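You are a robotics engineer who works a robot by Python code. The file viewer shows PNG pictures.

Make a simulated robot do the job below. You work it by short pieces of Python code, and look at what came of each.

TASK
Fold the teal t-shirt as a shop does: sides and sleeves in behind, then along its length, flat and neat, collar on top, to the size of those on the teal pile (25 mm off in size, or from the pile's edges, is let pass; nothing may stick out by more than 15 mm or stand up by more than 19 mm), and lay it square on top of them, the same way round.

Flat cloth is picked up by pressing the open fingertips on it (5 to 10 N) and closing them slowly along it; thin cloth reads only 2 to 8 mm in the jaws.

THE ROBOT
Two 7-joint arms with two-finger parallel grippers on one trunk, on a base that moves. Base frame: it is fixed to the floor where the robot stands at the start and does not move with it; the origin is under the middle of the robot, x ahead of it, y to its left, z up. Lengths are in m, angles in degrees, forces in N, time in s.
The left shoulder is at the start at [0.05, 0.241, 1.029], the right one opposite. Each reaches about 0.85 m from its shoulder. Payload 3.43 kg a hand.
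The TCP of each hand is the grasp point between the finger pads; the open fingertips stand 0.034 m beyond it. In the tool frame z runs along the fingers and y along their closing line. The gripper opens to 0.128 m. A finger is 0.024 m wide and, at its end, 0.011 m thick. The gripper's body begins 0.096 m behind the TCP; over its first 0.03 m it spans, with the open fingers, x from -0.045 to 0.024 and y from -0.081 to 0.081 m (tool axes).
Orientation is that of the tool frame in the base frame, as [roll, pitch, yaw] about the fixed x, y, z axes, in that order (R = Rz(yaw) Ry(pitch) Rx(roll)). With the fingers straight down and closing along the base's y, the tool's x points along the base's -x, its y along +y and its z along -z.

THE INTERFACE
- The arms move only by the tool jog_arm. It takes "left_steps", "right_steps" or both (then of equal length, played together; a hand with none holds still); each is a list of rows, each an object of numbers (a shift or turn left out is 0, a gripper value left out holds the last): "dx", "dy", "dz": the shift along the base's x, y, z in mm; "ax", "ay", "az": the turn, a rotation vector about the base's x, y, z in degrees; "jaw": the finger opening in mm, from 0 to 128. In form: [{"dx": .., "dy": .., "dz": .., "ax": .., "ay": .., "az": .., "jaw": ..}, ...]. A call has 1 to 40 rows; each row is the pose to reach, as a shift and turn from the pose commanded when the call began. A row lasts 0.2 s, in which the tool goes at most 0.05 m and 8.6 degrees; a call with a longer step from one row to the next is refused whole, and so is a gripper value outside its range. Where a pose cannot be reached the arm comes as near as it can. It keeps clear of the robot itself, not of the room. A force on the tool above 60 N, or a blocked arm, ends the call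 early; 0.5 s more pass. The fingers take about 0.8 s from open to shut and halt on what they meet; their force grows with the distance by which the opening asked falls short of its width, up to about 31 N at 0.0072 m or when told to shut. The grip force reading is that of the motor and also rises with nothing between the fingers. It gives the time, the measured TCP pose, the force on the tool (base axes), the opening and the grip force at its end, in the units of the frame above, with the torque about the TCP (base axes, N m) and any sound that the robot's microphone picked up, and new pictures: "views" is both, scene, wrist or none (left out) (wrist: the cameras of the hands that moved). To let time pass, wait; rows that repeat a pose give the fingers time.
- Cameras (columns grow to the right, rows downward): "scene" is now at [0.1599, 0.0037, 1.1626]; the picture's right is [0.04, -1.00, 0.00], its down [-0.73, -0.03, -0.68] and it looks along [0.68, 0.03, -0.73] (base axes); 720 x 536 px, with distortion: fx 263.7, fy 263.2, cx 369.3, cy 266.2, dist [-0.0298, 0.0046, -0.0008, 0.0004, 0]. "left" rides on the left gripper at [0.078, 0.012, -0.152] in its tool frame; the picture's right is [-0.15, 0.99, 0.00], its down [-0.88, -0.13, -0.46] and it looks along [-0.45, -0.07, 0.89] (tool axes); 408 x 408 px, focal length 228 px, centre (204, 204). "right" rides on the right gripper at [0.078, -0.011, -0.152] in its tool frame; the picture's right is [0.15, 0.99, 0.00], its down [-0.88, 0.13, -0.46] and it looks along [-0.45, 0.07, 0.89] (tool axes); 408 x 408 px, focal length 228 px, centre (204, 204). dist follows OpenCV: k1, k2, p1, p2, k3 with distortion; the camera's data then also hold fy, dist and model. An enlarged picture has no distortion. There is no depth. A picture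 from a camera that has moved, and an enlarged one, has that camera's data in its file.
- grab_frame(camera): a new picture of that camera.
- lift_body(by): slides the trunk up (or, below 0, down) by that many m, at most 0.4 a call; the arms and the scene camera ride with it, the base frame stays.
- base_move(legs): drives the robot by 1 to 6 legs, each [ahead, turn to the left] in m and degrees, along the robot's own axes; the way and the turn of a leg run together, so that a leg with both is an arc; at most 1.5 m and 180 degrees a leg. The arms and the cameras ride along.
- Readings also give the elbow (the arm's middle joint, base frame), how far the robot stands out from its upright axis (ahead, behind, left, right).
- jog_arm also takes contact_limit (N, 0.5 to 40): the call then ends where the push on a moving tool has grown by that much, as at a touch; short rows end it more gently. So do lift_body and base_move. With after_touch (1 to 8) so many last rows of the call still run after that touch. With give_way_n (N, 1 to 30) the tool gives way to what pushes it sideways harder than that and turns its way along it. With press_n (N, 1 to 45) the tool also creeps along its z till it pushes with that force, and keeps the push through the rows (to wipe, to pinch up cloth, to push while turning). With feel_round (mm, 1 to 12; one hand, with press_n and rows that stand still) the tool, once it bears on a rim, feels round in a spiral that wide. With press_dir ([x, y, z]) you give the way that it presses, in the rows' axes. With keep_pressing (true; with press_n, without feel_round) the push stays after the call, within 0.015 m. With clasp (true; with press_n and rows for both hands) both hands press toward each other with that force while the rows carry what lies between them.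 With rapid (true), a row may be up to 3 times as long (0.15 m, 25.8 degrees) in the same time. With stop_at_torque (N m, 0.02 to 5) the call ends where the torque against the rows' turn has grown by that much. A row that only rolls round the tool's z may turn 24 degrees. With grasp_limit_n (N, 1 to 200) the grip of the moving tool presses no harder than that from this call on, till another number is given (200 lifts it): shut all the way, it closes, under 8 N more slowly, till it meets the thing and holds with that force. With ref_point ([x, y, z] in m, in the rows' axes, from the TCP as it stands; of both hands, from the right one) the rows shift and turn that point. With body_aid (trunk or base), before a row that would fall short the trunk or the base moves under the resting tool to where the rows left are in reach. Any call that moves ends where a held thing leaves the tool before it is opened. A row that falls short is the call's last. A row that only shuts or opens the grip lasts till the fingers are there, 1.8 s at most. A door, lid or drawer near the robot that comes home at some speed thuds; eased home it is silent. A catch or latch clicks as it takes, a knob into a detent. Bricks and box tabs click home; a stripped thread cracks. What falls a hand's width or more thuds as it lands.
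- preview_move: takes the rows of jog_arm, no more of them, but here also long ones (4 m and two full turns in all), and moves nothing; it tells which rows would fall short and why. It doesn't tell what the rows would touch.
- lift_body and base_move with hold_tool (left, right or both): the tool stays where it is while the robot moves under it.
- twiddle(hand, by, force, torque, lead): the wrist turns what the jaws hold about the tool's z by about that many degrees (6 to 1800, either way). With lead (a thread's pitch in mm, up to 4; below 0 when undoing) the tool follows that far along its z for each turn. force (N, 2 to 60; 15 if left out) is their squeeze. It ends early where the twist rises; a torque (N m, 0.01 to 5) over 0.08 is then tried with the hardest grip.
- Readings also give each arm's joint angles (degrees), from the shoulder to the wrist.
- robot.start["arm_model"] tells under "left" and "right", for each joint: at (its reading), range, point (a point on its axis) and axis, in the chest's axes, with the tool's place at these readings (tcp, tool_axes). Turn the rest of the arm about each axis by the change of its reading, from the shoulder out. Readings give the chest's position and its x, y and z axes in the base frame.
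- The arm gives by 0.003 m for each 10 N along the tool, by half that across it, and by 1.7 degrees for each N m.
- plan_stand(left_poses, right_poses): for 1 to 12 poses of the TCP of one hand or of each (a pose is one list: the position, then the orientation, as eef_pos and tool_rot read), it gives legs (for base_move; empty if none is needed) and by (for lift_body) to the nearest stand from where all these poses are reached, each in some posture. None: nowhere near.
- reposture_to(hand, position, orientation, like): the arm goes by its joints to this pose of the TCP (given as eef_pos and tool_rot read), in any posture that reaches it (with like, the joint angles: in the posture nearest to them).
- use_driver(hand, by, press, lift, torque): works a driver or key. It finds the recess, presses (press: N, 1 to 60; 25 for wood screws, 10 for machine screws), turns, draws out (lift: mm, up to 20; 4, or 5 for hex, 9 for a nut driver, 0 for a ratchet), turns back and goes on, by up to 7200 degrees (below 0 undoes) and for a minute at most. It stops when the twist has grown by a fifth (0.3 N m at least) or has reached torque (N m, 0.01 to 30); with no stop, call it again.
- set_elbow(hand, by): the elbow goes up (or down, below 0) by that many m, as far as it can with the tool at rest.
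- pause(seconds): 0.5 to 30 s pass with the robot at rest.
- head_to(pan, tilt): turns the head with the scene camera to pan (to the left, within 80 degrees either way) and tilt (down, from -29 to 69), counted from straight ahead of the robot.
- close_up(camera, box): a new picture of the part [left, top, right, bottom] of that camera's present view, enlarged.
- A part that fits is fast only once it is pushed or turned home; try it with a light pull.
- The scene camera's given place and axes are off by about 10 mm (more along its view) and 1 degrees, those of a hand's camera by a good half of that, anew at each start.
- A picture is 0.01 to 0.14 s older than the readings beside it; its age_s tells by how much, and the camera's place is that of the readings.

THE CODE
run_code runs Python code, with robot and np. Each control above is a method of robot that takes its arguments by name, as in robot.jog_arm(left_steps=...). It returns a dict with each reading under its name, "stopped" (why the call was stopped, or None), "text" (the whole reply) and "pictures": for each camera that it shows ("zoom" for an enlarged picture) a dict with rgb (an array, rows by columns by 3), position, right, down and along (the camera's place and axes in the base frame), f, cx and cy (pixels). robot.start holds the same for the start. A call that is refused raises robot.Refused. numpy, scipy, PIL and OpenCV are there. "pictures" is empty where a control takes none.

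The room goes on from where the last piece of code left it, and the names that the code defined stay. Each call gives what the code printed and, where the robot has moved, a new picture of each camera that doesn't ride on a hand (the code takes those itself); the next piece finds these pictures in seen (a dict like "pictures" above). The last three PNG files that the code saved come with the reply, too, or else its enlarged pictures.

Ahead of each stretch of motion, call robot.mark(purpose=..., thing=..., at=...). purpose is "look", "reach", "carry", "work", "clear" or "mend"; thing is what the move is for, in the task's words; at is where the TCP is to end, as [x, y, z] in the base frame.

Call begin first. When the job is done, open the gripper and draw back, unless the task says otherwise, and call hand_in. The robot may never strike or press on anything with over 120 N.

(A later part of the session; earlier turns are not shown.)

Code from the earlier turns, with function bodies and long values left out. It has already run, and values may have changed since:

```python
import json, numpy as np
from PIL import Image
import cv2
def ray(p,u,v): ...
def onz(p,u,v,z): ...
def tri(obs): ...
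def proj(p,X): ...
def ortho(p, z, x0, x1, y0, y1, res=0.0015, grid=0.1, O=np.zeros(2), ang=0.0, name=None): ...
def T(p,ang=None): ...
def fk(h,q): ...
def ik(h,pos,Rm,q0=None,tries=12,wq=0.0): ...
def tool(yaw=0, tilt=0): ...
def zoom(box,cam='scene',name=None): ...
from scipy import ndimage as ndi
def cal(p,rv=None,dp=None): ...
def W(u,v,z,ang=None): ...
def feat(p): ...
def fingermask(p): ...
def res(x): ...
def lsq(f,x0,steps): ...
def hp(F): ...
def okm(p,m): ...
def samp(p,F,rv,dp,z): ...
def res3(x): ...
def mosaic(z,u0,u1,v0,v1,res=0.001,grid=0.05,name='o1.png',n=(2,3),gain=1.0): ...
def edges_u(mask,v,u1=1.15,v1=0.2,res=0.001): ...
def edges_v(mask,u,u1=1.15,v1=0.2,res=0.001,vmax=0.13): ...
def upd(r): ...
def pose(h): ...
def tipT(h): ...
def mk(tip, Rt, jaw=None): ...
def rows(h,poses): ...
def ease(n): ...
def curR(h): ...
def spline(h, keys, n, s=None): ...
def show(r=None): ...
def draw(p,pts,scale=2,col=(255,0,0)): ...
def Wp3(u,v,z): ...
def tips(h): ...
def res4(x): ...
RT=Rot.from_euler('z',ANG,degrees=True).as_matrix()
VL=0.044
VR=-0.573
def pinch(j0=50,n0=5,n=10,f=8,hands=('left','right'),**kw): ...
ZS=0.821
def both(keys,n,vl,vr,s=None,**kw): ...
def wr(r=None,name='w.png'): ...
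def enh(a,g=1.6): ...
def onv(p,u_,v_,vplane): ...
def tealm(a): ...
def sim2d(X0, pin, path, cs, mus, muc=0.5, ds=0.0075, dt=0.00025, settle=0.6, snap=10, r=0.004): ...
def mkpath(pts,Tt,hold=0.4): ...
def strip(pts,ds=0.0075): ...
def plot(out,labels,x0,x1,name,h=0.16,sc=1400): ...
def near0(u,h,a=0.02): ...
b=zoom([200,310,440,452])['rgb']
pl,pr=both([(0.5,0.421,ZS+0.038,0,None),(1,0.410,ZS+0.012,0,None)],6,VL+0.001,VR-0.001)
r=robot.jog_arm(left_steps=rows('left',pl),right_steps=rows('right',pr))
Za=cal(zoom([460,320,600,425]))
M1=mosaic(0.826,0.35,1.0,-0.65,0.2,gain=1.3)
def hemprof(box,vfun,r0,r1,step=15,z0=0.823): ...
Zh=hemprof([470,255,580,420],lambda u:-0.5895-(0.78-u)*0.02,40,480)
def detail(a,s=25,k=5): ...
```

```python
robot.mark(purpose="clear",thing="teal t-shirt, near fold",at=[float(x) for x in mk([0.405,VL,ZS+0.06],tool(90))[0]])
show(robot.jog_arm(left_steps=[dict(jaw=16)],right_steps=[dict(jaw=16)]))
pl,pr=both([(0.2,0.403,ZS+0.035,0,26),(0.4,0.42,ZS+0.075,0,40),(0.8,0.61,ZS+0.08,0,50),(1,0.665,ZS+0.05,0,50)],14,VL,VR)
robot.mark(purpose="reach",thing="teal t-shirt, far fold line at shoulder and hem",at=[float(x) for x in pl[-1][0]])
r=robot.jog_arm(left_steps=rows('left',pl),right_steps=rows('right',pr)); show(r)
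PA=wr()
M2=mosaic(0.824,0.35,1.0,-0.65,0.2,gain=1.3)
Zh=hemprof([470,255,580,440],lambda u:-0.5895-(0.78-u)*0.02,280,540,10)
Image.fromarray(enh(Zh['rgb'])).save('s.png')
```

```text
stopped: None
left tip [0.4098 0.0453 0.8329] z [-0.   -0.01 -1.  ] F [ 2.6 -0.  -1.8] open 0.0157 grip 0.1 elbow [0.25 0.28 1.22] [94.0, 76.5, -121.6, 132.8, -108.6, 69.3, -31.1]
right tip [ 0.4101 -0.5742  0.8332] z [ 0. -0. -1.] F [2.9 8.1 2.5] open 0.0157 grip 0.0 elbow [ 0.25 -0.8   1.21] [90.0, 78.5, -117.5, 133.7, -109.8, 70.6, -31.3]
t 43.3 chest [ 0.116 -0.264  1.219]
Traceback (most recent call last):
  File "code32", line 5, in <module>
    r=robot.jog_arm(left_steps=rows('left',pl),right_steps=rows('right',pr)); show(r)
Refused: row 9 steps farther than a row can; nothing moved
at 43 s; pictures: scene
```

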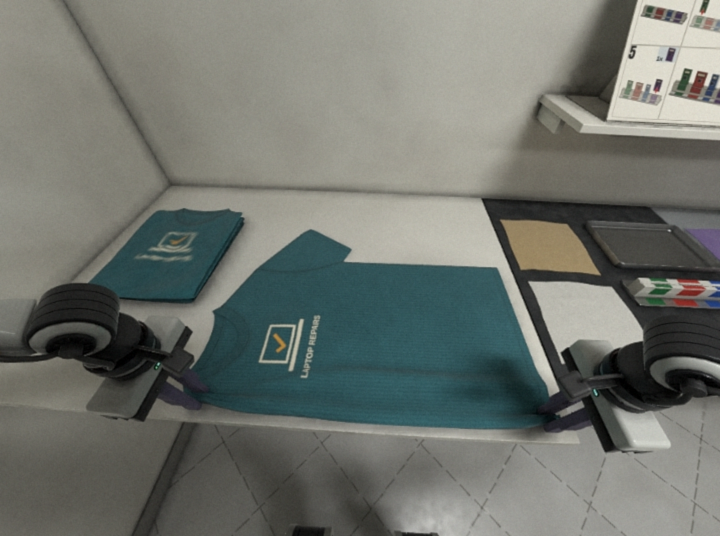

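```python
pl,pr=both([(0.14,0.403,ZS+0.035,0,26),(0.3,0.42,ZS+0.075,0,40),(0.82,0.61,ZS+0.08,0,50),(1,0.665,ZS+0.05,0,50)],14,VL,VR)
robot.mark(purpose="reach",thing="teal t-shirt, far fold line at shoulder and hem",at=[float(x) for x in pl[-1][0]])
r=robot.jog_arm(left_steps=rows('left',pl),right_steps=rows('right',pr)); show(r)
PA=wr()
M2=mosaic(0.824,0.35,1.0,-0.65,0.2,gain=1.3)
Zh=hemprof([470,255,580,440],lambda u:-0.5895-(0.78-u)*0.02,280,540,10)
Image.fromarray(enh(Zh['rgb'])).save('s.png')
```

```text
stopped: None
left tip [0.6654 0.0442 0.8708] z [-0. -0. -1.] F [ 1.8  0.8 -1.7] open 0.0497 grip 0.0 elbow [0.41 0.17 1.22] [92.2, 41.8, -109.0, 73.7, -83.3, 73.8, -59.7]
right tip [ 0.6646 -0.5726  0.8705] z [-0.  0. -1.] F [2.  8.7 2.6] open 0.0497 grip 0.1 elbow [ 0.41 -0.7   1.22] [91.5, 43.9, -107.7, 75.1, -84.3, 74.2, -59.1]
t 46.7 chest [ 0.116 -0.264  1.22 ]
280 [ 0.54  -0.592  0.823] [ 0.542 -0.594  0.819]
290 [ 0.532 -0.592  0.823] [ 0.534 -0.594  0.819]
300 [ 0.525 -0.592  0.823] [ 0.527 -0.595  0.819]
310 [ 0.518 -0.592  0.823] [ 0.519 -0.595  0.819]
320 [ 0.51  -0.592  0.823] [ 0.512 -0.595  0.819]
330 [ 0.503 -0.593  0.823] [ 0.505 -0.595  0.82 ]
340 [ 0.497 -0.594  0.823] [ 0.497 -0.595  0.821]
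350 [ 0.49  -0.595  0.823] [ 0.49  -0.595  0.822]
360 [ 0.483 -0.598  0.823] [ 0.482 -0.595  0.826]
370 [ 0.477 -0.6    0.823] [ 0.474 -0.596  0.831]
380 [ 0.471 -0.601  0.823] [ 0.468 -0.596  0.831]
390 [ 0.464 -0.6    0.823] [ 0.462 -0.596  0.829]
400 [ 0.458 -0.598  0.823] [ 0.457 -0.596  0.826]
410 [ 0.452 -0.597  0.823] [ 0.451 -0.596  0.825]
420 [ 0.446 -0.598  0.823] [ 0.445 -0.596  0.825]
430 [ 0.44  -0.597  0.823] [ 0.44  -0.596  0.824]
440 [ 0.434 -0.597  0.823] [ 0.434 -0.596  0.824]
450 [ 0.428 -0.597  0.823] [ 0.428 -0.597  0.824]
460 [ 0.423 -0.598  0.823] [ 0.422 -0.597  0.825]
470 [ 0.417 -0.599  0.823] [ 0.417 -0.597  0.826]
480 [ 0.412 -0.6    0.823] [ 0.411 -0.597  0.828]
490 [ 0.407 -0.599  0.823] [ 0.406 -0.597  0.827]
500 [ 0.401 -0.598  0.823] [ 0.401 -0.597  0.825]
510 [ 0.396 -0.597  0.823] [ 0.396 -0.597  0.823]
520 [ 0.391 -0.593  0.823] [ 0.392 -0.597  0.816]
at 47 s; pictures: scene, w.png, o1.png, s.png
```

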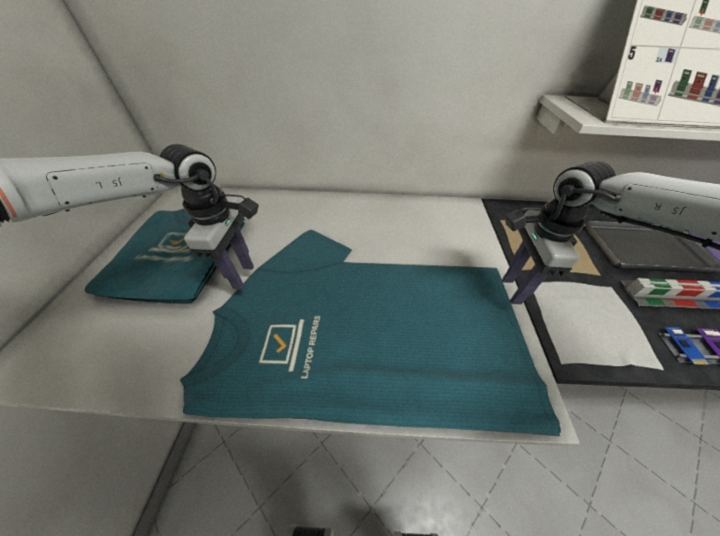

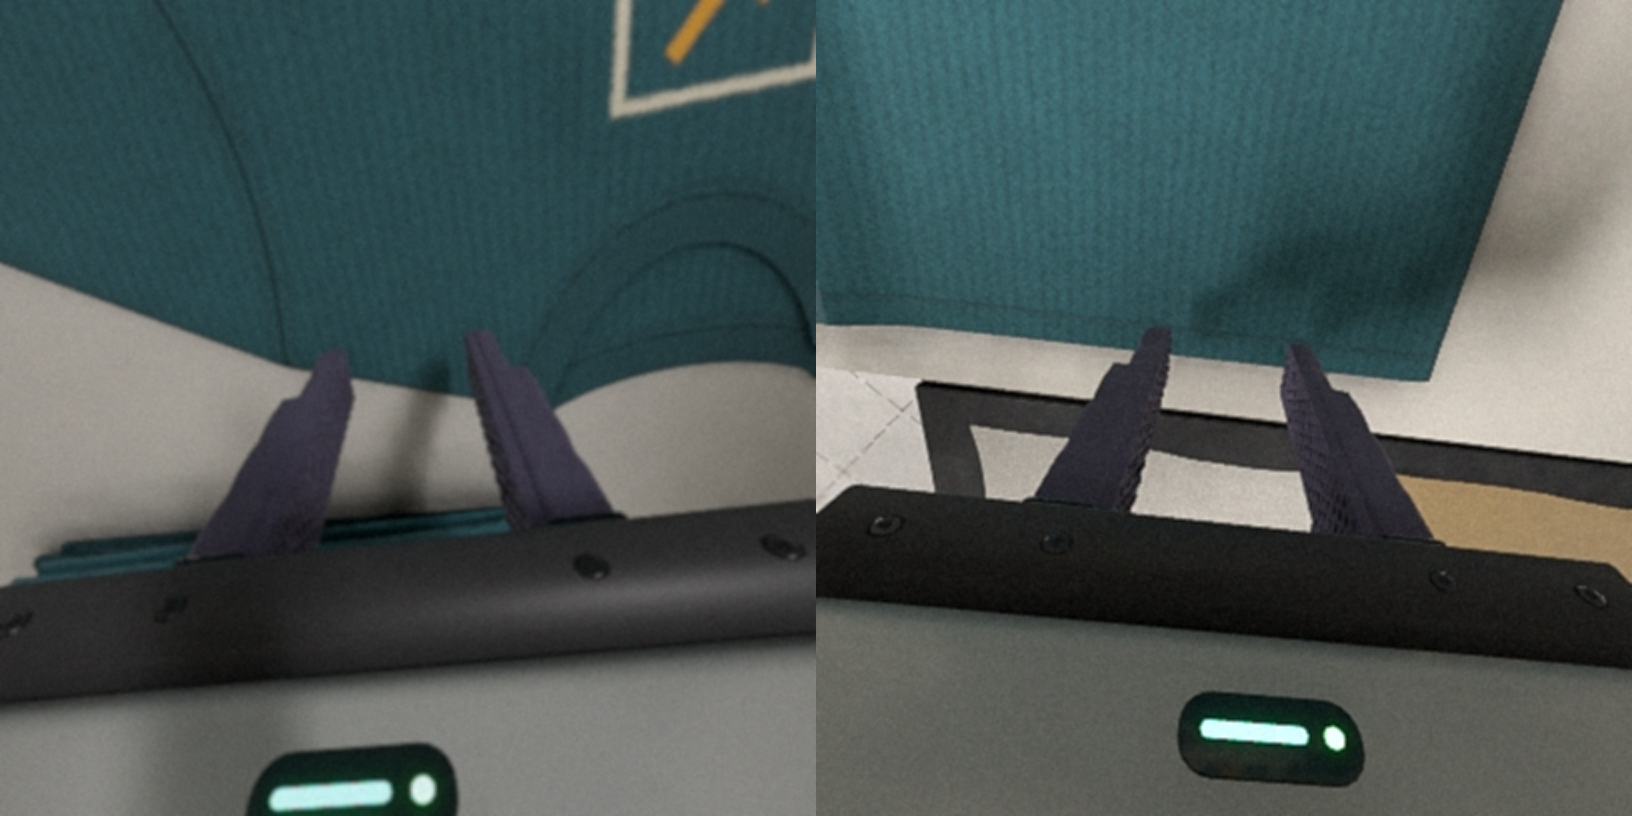

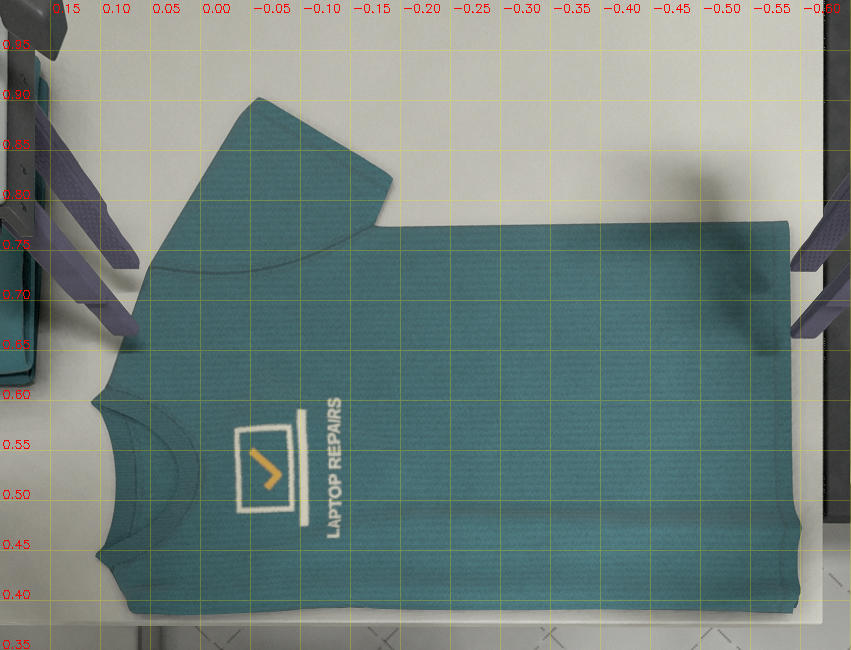

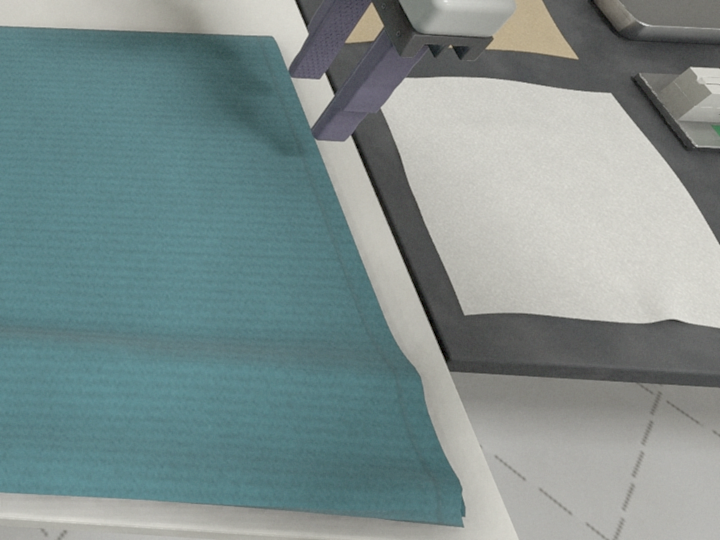

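```python
def far0(flap,nflap):
    ds=0.0075; nf=int(round(flap/ds))
    a=strip([[0.256,0.026],[0.262,0.012],[0.268,0.001],[0.6,0.0]])[:nf+1][::-1]
    b=strip([[0.256,0.026],[0.250,0.012],[0.244,0.0045],[0.02,0.0045],[0.008,0.011],[0.001,0.008],[0.001,0.003],[0.008,0.0],[nflap,0.0]])[1:]
    return np.vstack([a,b]),nf
HA=0.024
up=[(0.256,0.002),(0.252,0.025),(0.21,0.075),(0.12,0.165),(0.04,0.24)]
dn=[(0.056,0.222),(0.09,0.192),(0.15,0.132),(0.195,0.082),(0.215,0.071),(0.233,0.061),(0.249,0.04),(0.26,0.012)]
pth=mkpath([(x,h+HA) for x,h in up+dn],7.0)
cs=[0.012]*4+[0.017]*4; mus=[0.25,0.4,0.6,0.9]*2; lab=[f'c{c} mu{m_}' for c,m_ in zip(cs,mus)]
for nm,fl,nfl in(('a',0.105,0.10),('b',0.235,0.23)):
    X0,pin=far0(fl,nfl); o=sim2d(X0,pin,pth,cs,mus,muc=0.6,snap=14)
    plot(o,lab,-0.03,0.33,nm+'.png',h=0.28,sc=1000); print(nm,o[0][...,0].min(1).round(3),o[-1][...,0].min(1).round(3),o[-1][:,-1,0].round(3),o[-1][:,0,0].round(3))
```

```text
a [ 0.002  0.001  0.    -0.     0.004  0.003  0.003  0.002] [0.003 0.003 0.003 0.003 0.004 0.004 0.004 0.004] [0.093 0.093 0.093 0.093 0.093 0.093 0.093 0.093] [0.198 0.196 0.195 0.195 0.202 0.201 0.2   0.199]
b [-0.001 -0.001 -0.001 -0.001  0.001  0.001  0.001  0.001] [0.003 0.003 0.003 0.003 0.003 0.003 0.003 0.003] [0.228 0.228 0.228 0.228 0.228 0.228 0.228 0.228] [0.065 0.065 0.064 0.064 0.056 0.056 0.056 0.056]
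at 47 s; pictures: a.png, b.png
```

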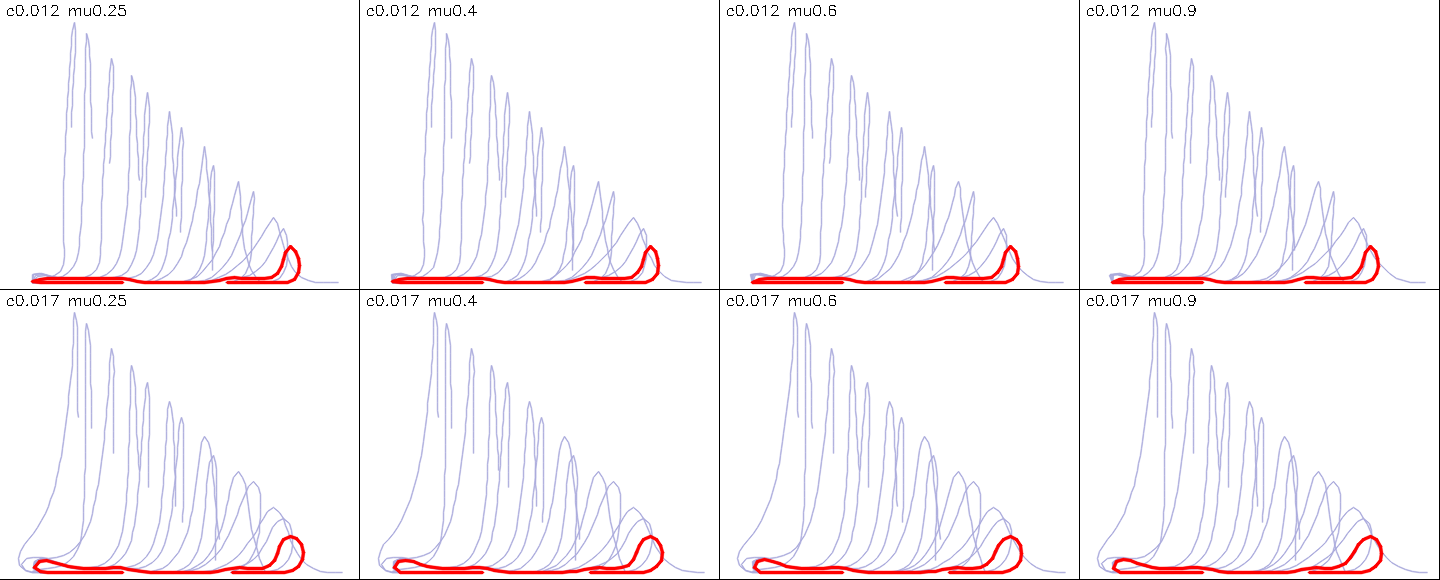

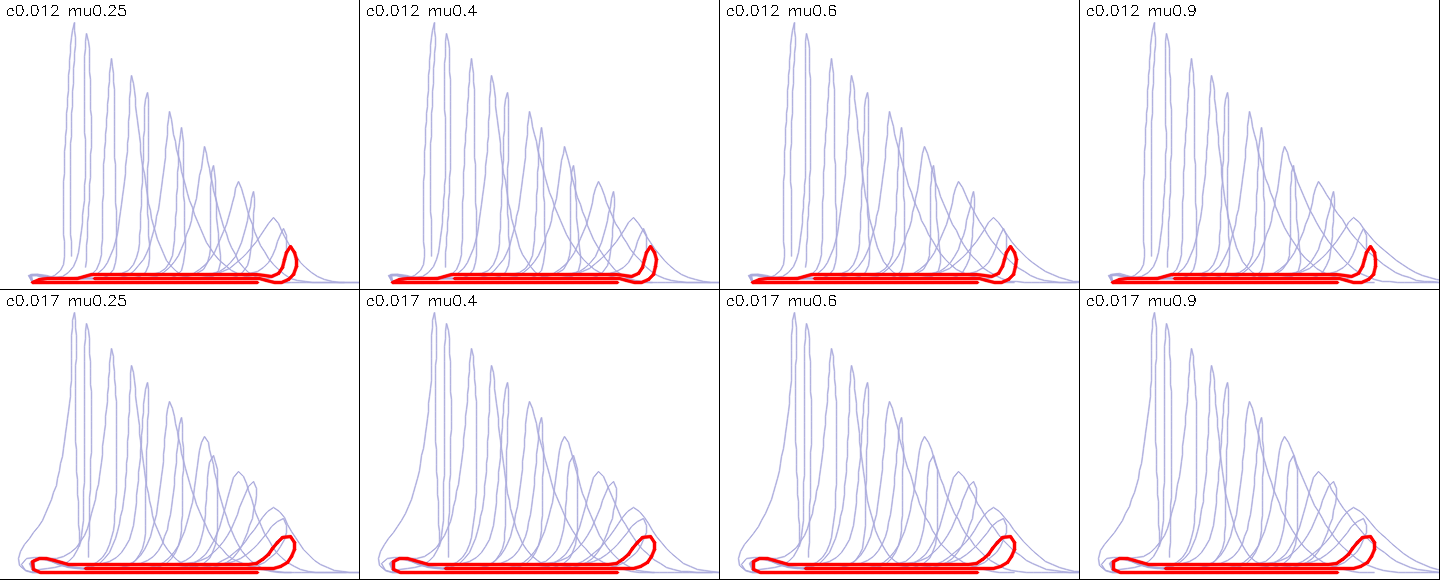

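```python
UL,UR,VL,VR=0.663,0.668,0.047,-0.569
pl=spline('left',[(1,[UL,VL,0.826],tool(90),50)],4); pr=spline('right',[(1,[UR,VR,0.826],tool(-90),50)],4)
robot.mark(purpose="reach",thing="teal t-shirt, far fold line at shoulder and hem",at=[float(x) for x in mk([UL-0.022,VL,0.821],tool(90))[0]])
show(robot.jog_arm(left_steps=rows('left',pl),right_steps=rows('right',pr)))
n=15; dirv=RT@np.array([-1,0,0.])
rw=[dict(jaw=50)]*4
for i in range(1,n+3):
    s_=22*min(max(i-1,0)/(n*46/50),1); rw.append(dict(jaw=float(max(50-50*i/n,0)),dx=float(dirv[0]*s_),dy=float(dirv[1]*s_)))
r=robot.jog_arm(left_steps=rw,right_steps=rw,press_n=8); show(r)
PA=wr()
M3=mosaic(0.824,0.35,1.0,-0.65,0.2,gain=1.3)
```

```text
stopped: None
left tip [0.6625 0.0473 0.8258] z [-0.  0. -1.] F [ 2.4  0.1 -1.1] open 0.0497 grip 0.1 elbow [0.41 0.17 1.2 ] [87.3, 41.0, -109.7, 71.6, -85.1, 69.1, -60.2]
right tip [ 0.6679 -0.5694  0.8262] z [-0.  0. -1.] F [2.5 8.7 0.7] open 0.0497 grip 0.1 elbow [ 0.41 -0.69  1.2 ] [86.4, 41.4, -108.2, 71.3, -85.7, 69.7, -60.3]
t 48.1 chest [ 0.116 -0.264  1.22 ]
stopped: None
left tip [0.6442 0.0463 0.8217] z [ 0.01 -0.   -1.  ] F [ 4.2 -0.9  7.5] open 0.0053 grip 5.8 elbow [0.4  0.18 1.2 ] [87.3, 44.2, -110.2, 77.8, -87.3, 67.5, -56.9]
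right tip [ 0.6479 -0.5687  0.8221] z [ 0.01  0.01 -1.  ] F [4.8 8.5 7.7] open 0.0035 grip 31.0 elbow [ 0.4  -0.71  1.2 ] [86.5, 44.9, -108.7, 78.0, -88.0, 68.2, -56.6]
t 52.8 chest [ 0.115 -0.264  1.22 ]
at 53 s; pictures: scene, w.png, o1.png
```

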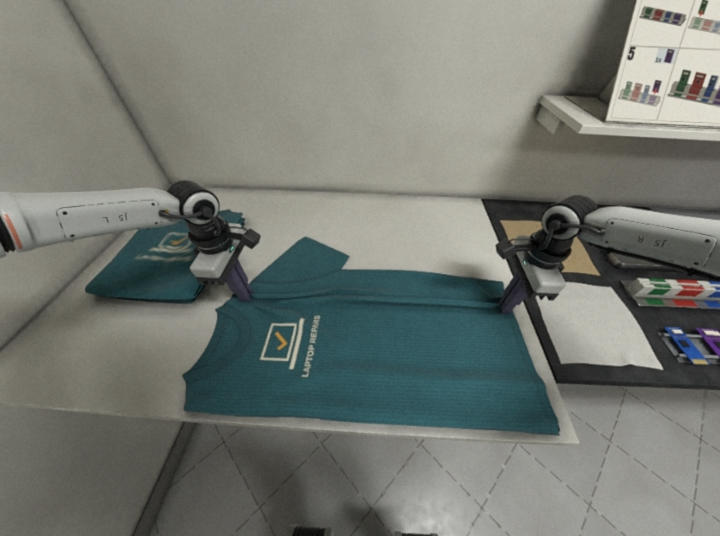

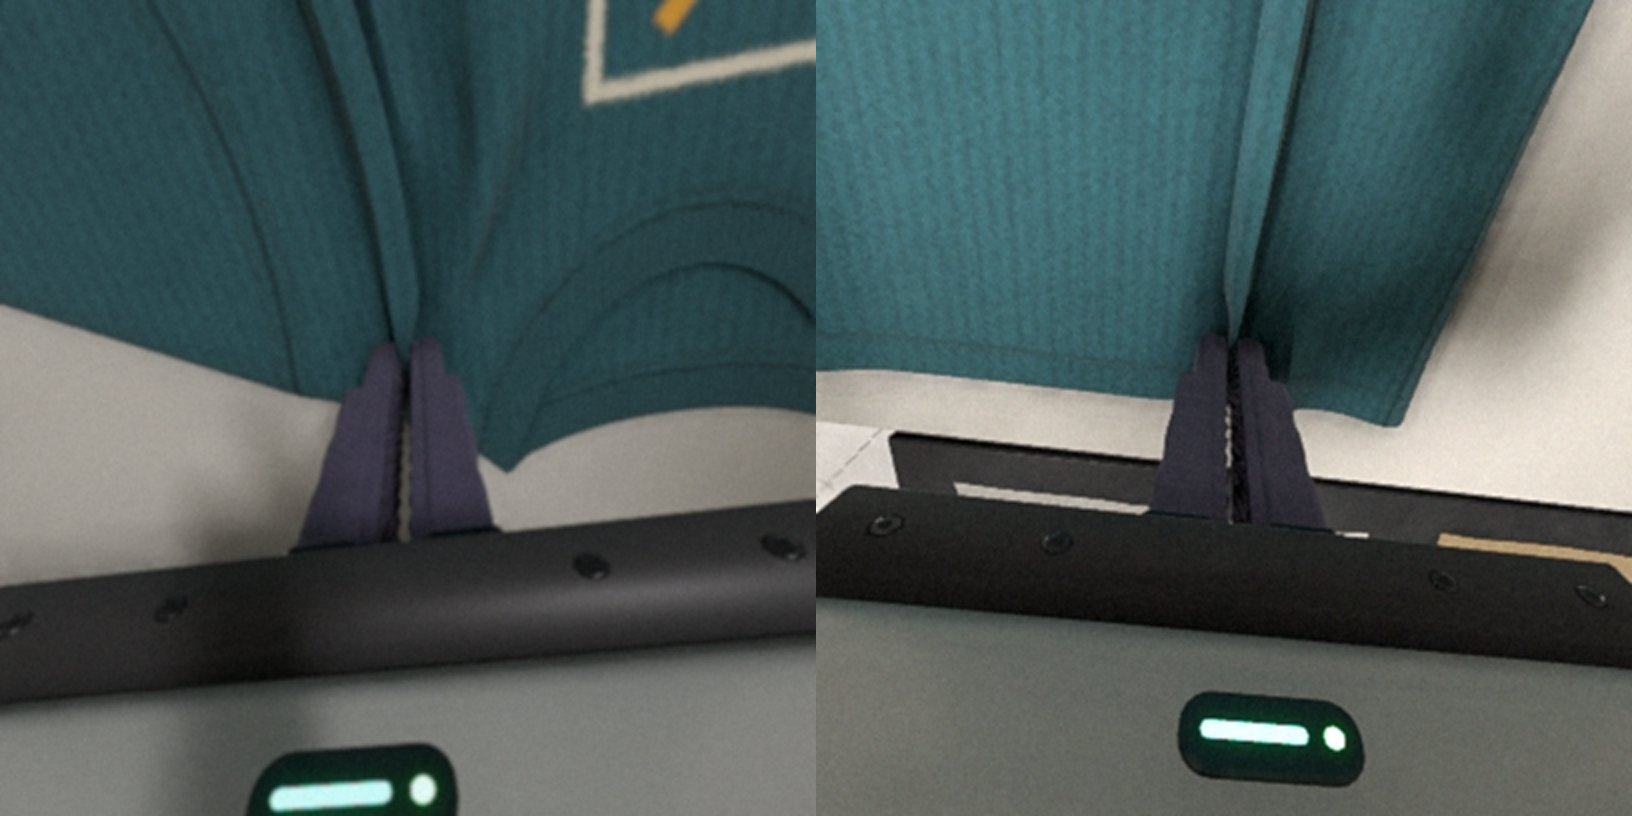

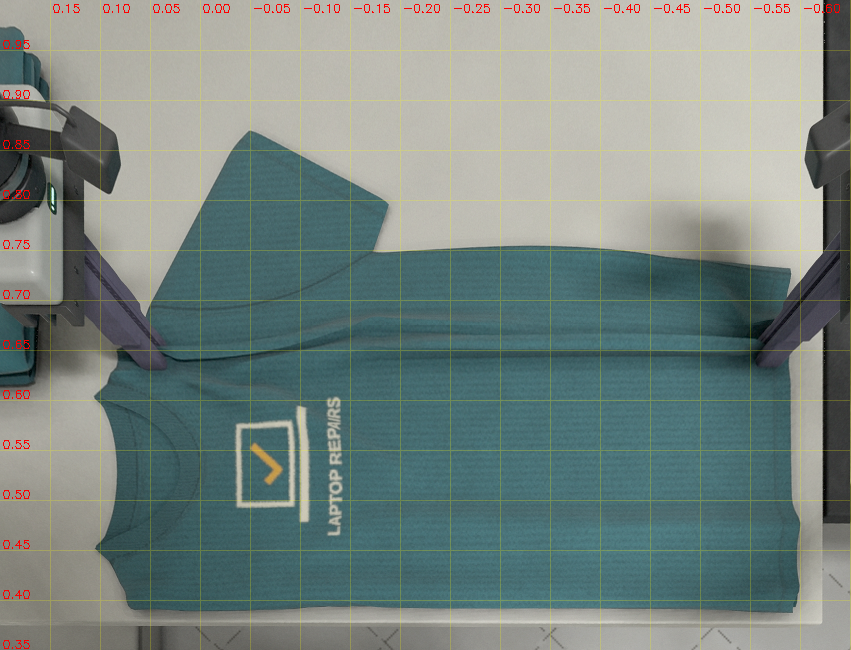

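```python
X0U=0.389
def far(keys,n,s=None,vl=None,vr=None):
    vl=VL+0.001 if vl is None else vl; vr=VR-0.002 if vr is None else vr
    pl=spline('left',[(t,[X0U+x-0.002,vl,ZS+h],tool(90,ti),0) for t,x,h,ti in keys],n,s)
    pr=spline('right',[(t,[X0U+x+0.002,vr,ZS+h],tool(-90,ti),0) for t,x,h,ti in keys],n,s)
    return pl,pr
pl,pr=far([(0.09,0.253,0.025,0),(0.29,0.21,0.075,-2),(0.67,0.122,0.165,-6),(1,0.045,0.243,-10)],20)
t=robot.preview_move(left_steps=rows('left',pl),right_steps=rows('right',pr))['text']; print(t)
if t.startswith('every'):
    robot.mark(purpose="work",thing="teal t-shirt, fold the far side and sleeve in behind",at=[float(x) for x in pl[-1][0]])
    r=robot.jog_arm(left_steps=rows('left',pl),right_steps=rows('right',pr)); show(r)
    PA=wr(); Z=cal(zoom([130,250,650,470],name='s.png'))
```

```text
every row is in reach
stopped: None
left tip [0.4284 0.0487 1.0576] z [-0.18  0.   -0.98] F [ 4.5 -0.9 -1.2] open 0.0046 grip 4.3 elbow [0.27 0.26 1.27] [117.8, 70.3, -100.6, 120.8, -66.0, 105.2, -38.0]
right tip [ 0.4348 -0.5718  1.0605] z [-0.18 -0.   -0.98] F [2.8 9.1 1. ] open 0.0035 grip 31.0 elbow [ 0.28 -0.79  1.27] [115.9, 70.2, -97.9, 120.2, -66.0, 106.2, -36.7]
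t 57.3 chest [ 0.116 -0.264  1.219]
at 58 s; pictures: scene, w.png, s.png
```

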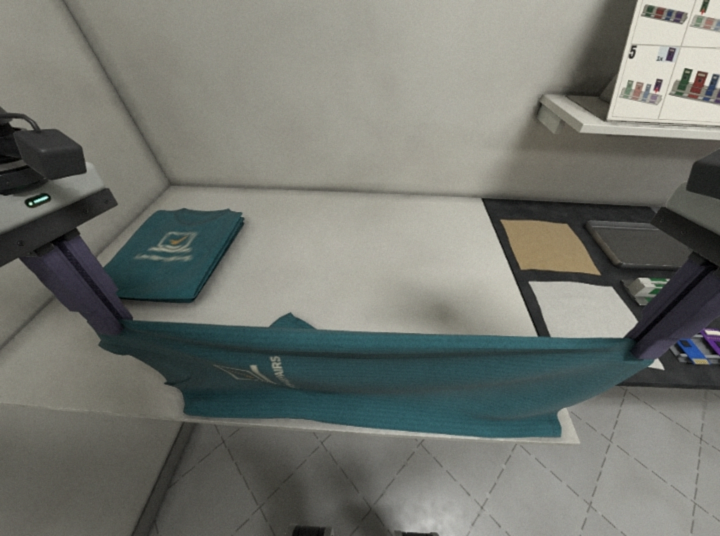

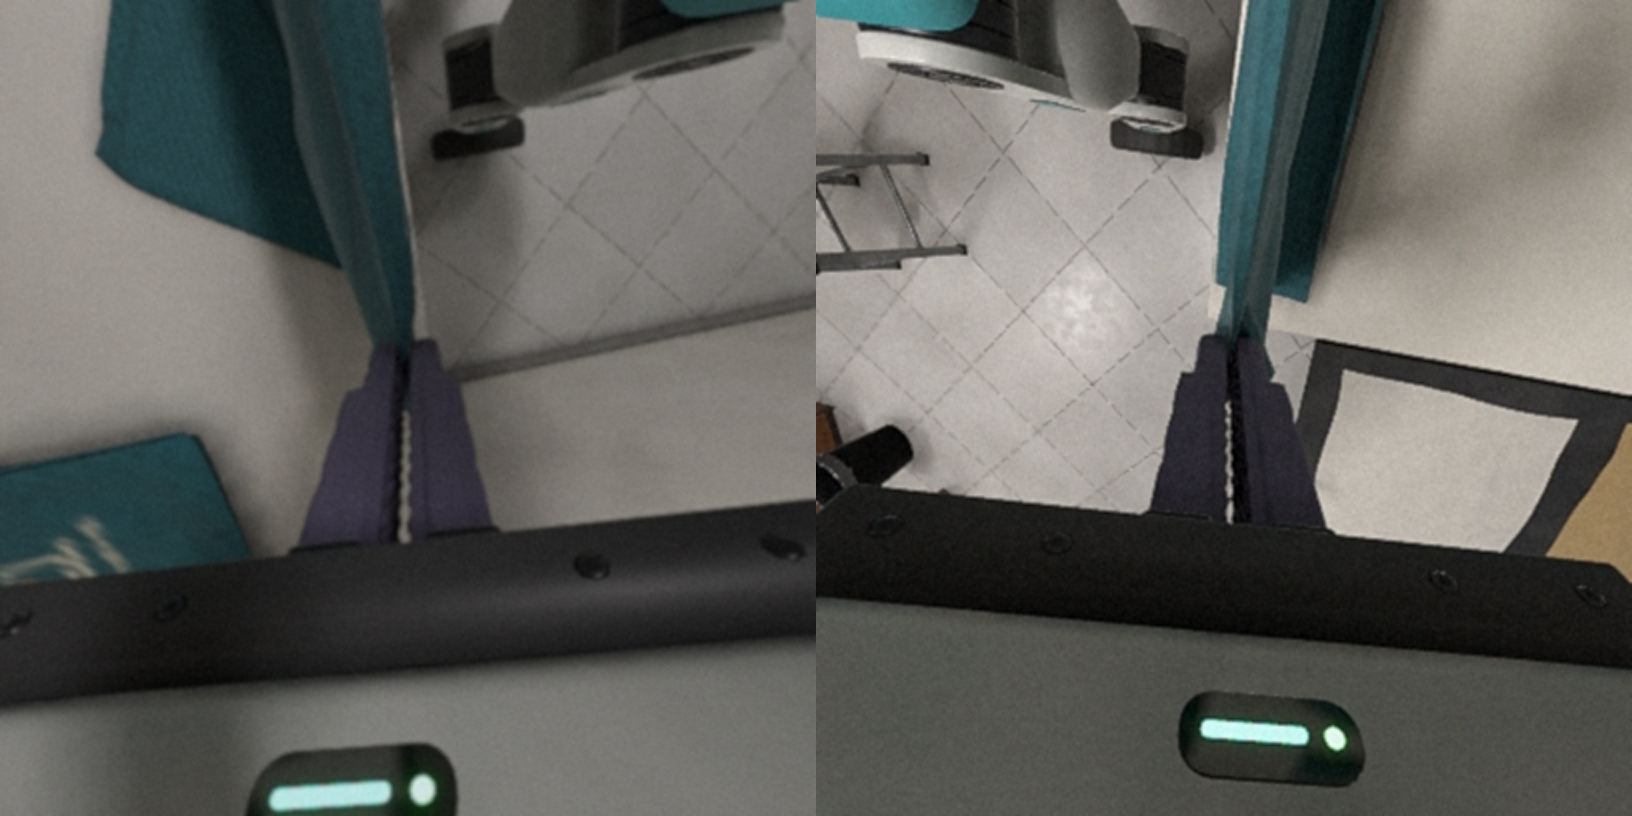

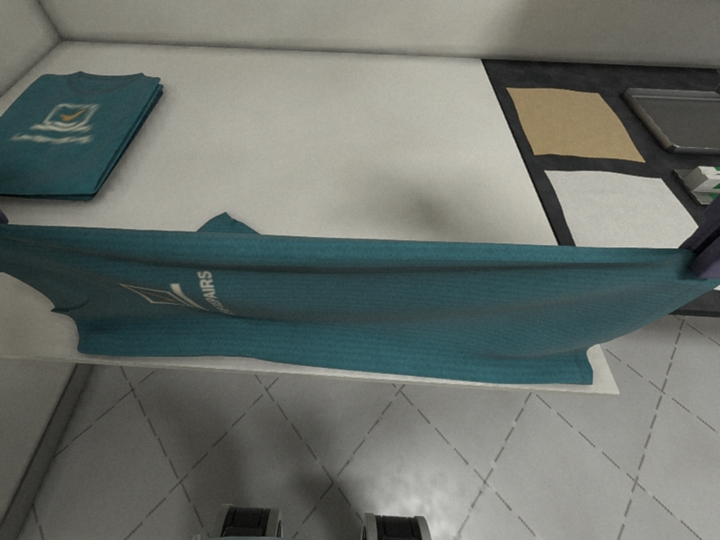

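```python
Za=zoom([195,70,295,200],cam='right'); Zb=zoom([100,20,230,190],cam='left')
f=lambda a:cv2.resize(enh(a,1.8),None,fx=2,fy=2,interpolation=cv2.INTER_CUBIC)
A,B=f(Zb['rgb']),f(Za['rgb']); print(A.shape,B.shape)
Image.fromarray(np.hstack([A,B])).save('w.png')
a=zoom([80,290,200,380])['rgb']; b=zoom([570,310,690,400])['rgb']
Image.fromarray(enh(np.hstack([a,b]))).save('s.png')
print('near flap corner',T(onz(PA['right'],245.5,151,0.822)).round(3),'near sleeve tip',T(onz(PA['left'],48.5,76.5,0.822)).round(3))
print('far flap corner',onv(PA['right'],228,188,-0.593).round(3))
```

```text
(816, 816, 3) (816, 816, 3)
near flap corner [ 0.472 -0.587  0.822] near sleeve tip [ 0.604 -0.076  0.822]
far flap corner [ 0.455 -0.593  1.001]
at 58 s; pictures: w.png, s.png
```

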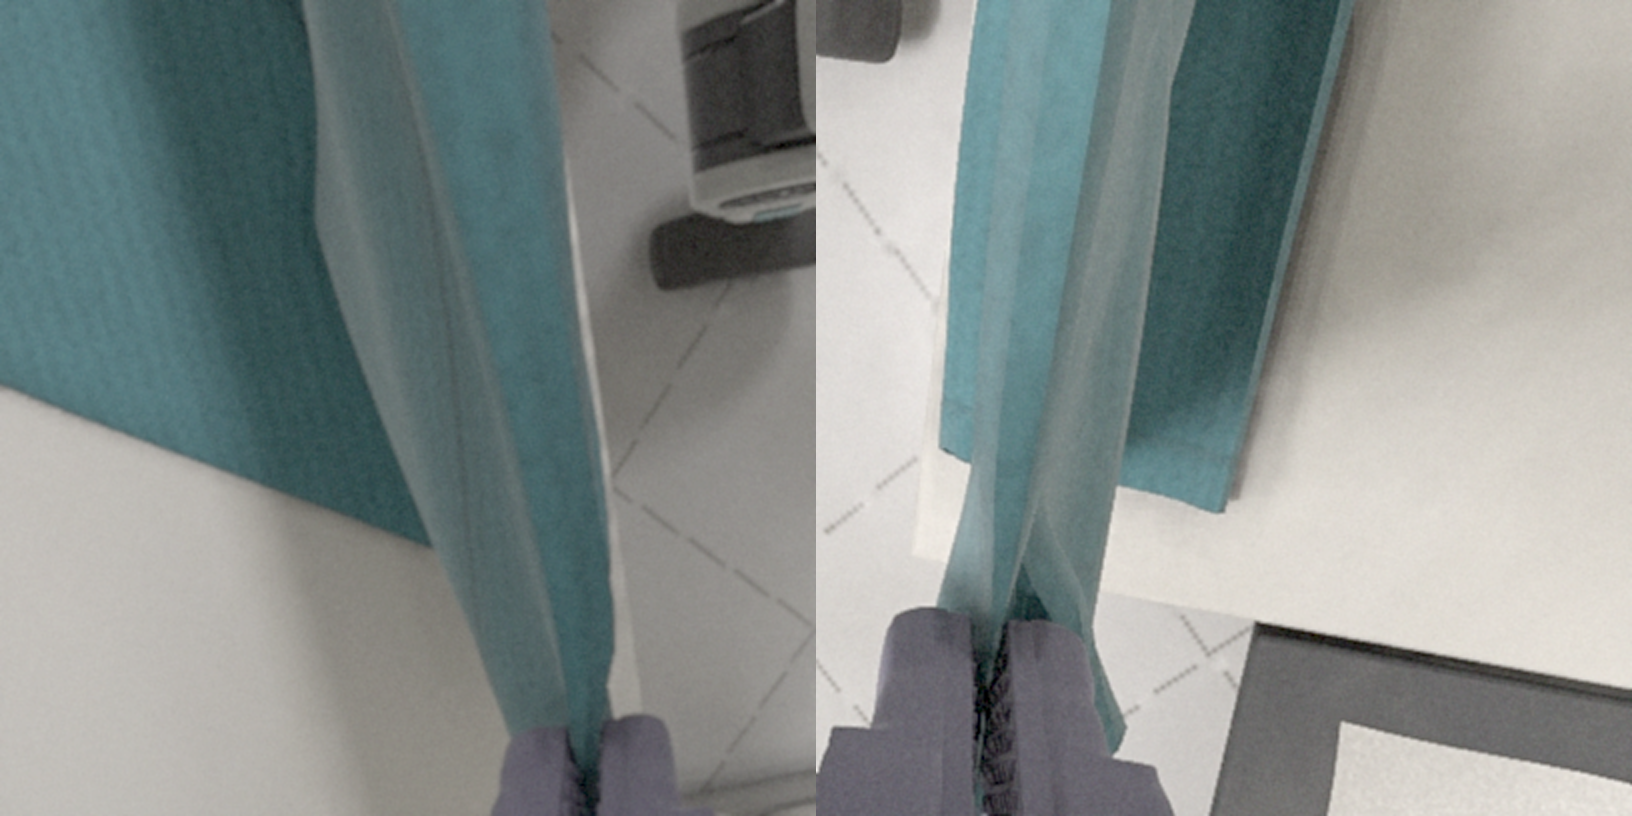

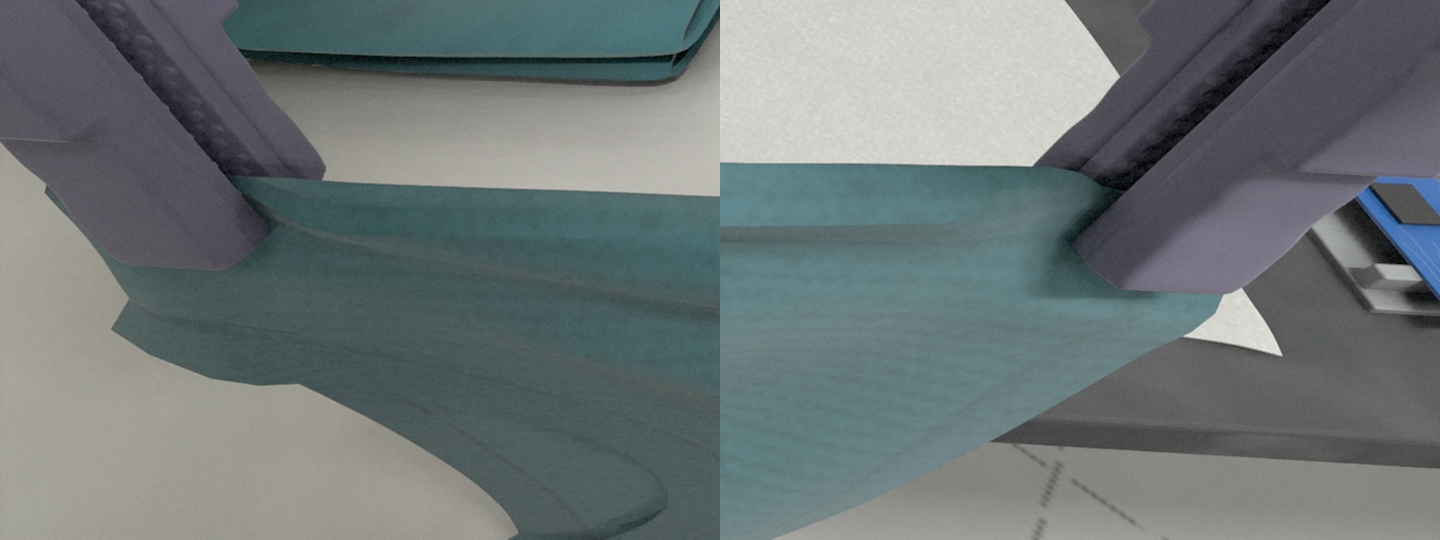

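```python
def far(keys,n,s=None):
    P=np.array([[tipT('left')[0]-X0U+0.002,tipT('left')[2]-ZS]]+[k[:2] for k in keys]); t=np.cumsum(np.linalg.norm(np.diff(P,axis=0),axis=1)); t/=t[-1]
    pl=spline('left',[(tt,[X0U+x-0.002,VL+0.001,ZS+h],tool(90,ti),None) for tt,(x,h,ti) in zip(t,keys)],n,s)
    pr=spline('right',[(tt,[X0U+x+0.002,VR-0.002,ZS+h],tool(-90,ti),None) for tt,(x,h,ti) in zip(t,keys)],n,s)
    return pl,pr
pl,pr=far([(0.062,0.227,-10),(0.087,0.208,-10),(0.122,0.173,-9),(0.161,0.128,-8),(0.192,0.090,-6),(0.208,0.076,-5),(0.228,0.066,-3),(0.245,0.056,-1),(0.258,0.037,0),(0.264,0.013,0)],32)
t=robot.preview_move(left_steps=rows('left',pl),right_steps=rows('right',pr))['text']; print(t)
if t.startswith('every'):
    robot.mark(purpose="work",thing="teal t-shirt, fold the far side and sleeve in behind",at=[float(x) for x in pl[-1][0]])
    r=robot.jog_arm(left_steps=rows('left',pl),right_steps=rows('right',pr)); show(r)
    PA=wr(); M4=mosaic(0.826,0.35,0.8,-0.65,0.2,gain=1.3,res=0.0007)
    Zh=hemprof([470,290,580,440],lambda u:-0.5895-(0.78-u)*0.02,60,540,15)
    Image.fromarray(enh(Zh['rgb'])).save('s.png')
```

```text
every row is in reach
stopped: None
left tip [0.6515 0.0484 0.8344] z [-0.    0.01 -1.  ] F [ 2.7  0.9 -0.9] open 0.0046 grip 4.0 elbow [0.4  0.18 1.21] [88.9, 43.2, -109.7, 75.8, -85.7, 70.3, -58.4]
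right tip [ 0.6547 -0.5702  0.8338] z [-0.  0. -1.] F [ 2.1  9.6 -0.1] open 0.0035 grip 31.2 elbow [ 0.4  -0.71  1.2 ] [87.1, 44.2, -106.8, 76.2, -87.3, 71.4, -58.0]
t 65.2 chest [ 0.116 -0.264  1.217]
60 [ 0.652 -0.595  0.823] [ 0.649 -0.592  0.828]
75 [ 0.64  -0.595  0.823] [ 0.638 -0.592  0.826]
90 [ 0.628 -0.595  0.823] [ 0.626 -0.593  0.826]
105 [ 0.617 -0.595  0.823] [ 0.615 -0.593  0.826]
120 [ 0.606 -0.594  0.823] [ 0.605 -0.593  0.825]
135 [ 0.595 -0.594  0.823] [ 0.595 -0.593  0.824]
150 [ 0.585 -0.593  0.823] [ 0.585 -0.593  0.823]
165 [ 0.575 -0.593  0.823] [ 0.575 -0.594  0.822]
180 [ 0.565 -0.592  0.823] [ 0.566 -0.594  0.82 ]
195 [ 0.555 -0.591  0.823] [ 0.557 -0.594  0.819]
210 [ 0.545 -0.591  0.823] [ 0.548 -0.594  0.818]
225 [ 0.536 -0.591  0.823] [ 0.539 -0.594  0.817]
240 [ 0.527 -0.591  0.823] [ 0.53  -0.595  0.817]
255 [ 0.518 -0.592  0.823] [ 0.52  -0.595  0.818]
270 [ 0.509 -0.592  0.823] [ 0.511 -0.595  0.819]
285 [ 0.501 -0.592  0.823] [ 0.503 -0.595  0.819]
300 [ 0.493 -0.593  0.823] [ 0.494 -0.595  0.82 ]
315 [ 0.484 -0.594  0.823] [ 0.485 -0.595  0.821]
330 [ 0.477 -0.596  0.823] [ 0.477 -0.596  0.823]
345 [ 0.469 -0.596  0.823] [ 0.469 -0.596  0.824]
360 [ 0.461 -0.596  0.823] [ 0.461 -0.596  0.824]
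375 [ 0.454 -0.597  0.823] [ 0.453 -0.596  0.824]
390 [ 0.446 -0.597  0.823] [ 0.446 -0.596  0.824]
405 [ 0.439 -0.597  0.823] [ 0.439 -0.596  0.824]
420 [ 0.432 -0.597  0.823] [ 0.432 -0.596  0.824]
435 [ 0.425 -0.598  0.823] [ 0.425 -0.597  0.825]
450 [ 0.419 -0.599  0.823] [ 0.418 -0.597  0.827]
465 [ 0.412 -0.6    0.823] [ 0.411 -0.597  0.827]
480 [ 0.405 -0.598  0.823] [ 0.405 -0.597  0.824]
495 [ 0.399 -0.595  0.823] [ 0.399 -0.597  0.82 ]
510 [ 0.392 -0.592  0.823] [ 0.394 -0.597  0.814]
at 65 s; pictures: scene, w.png, o1.png, s.png
```

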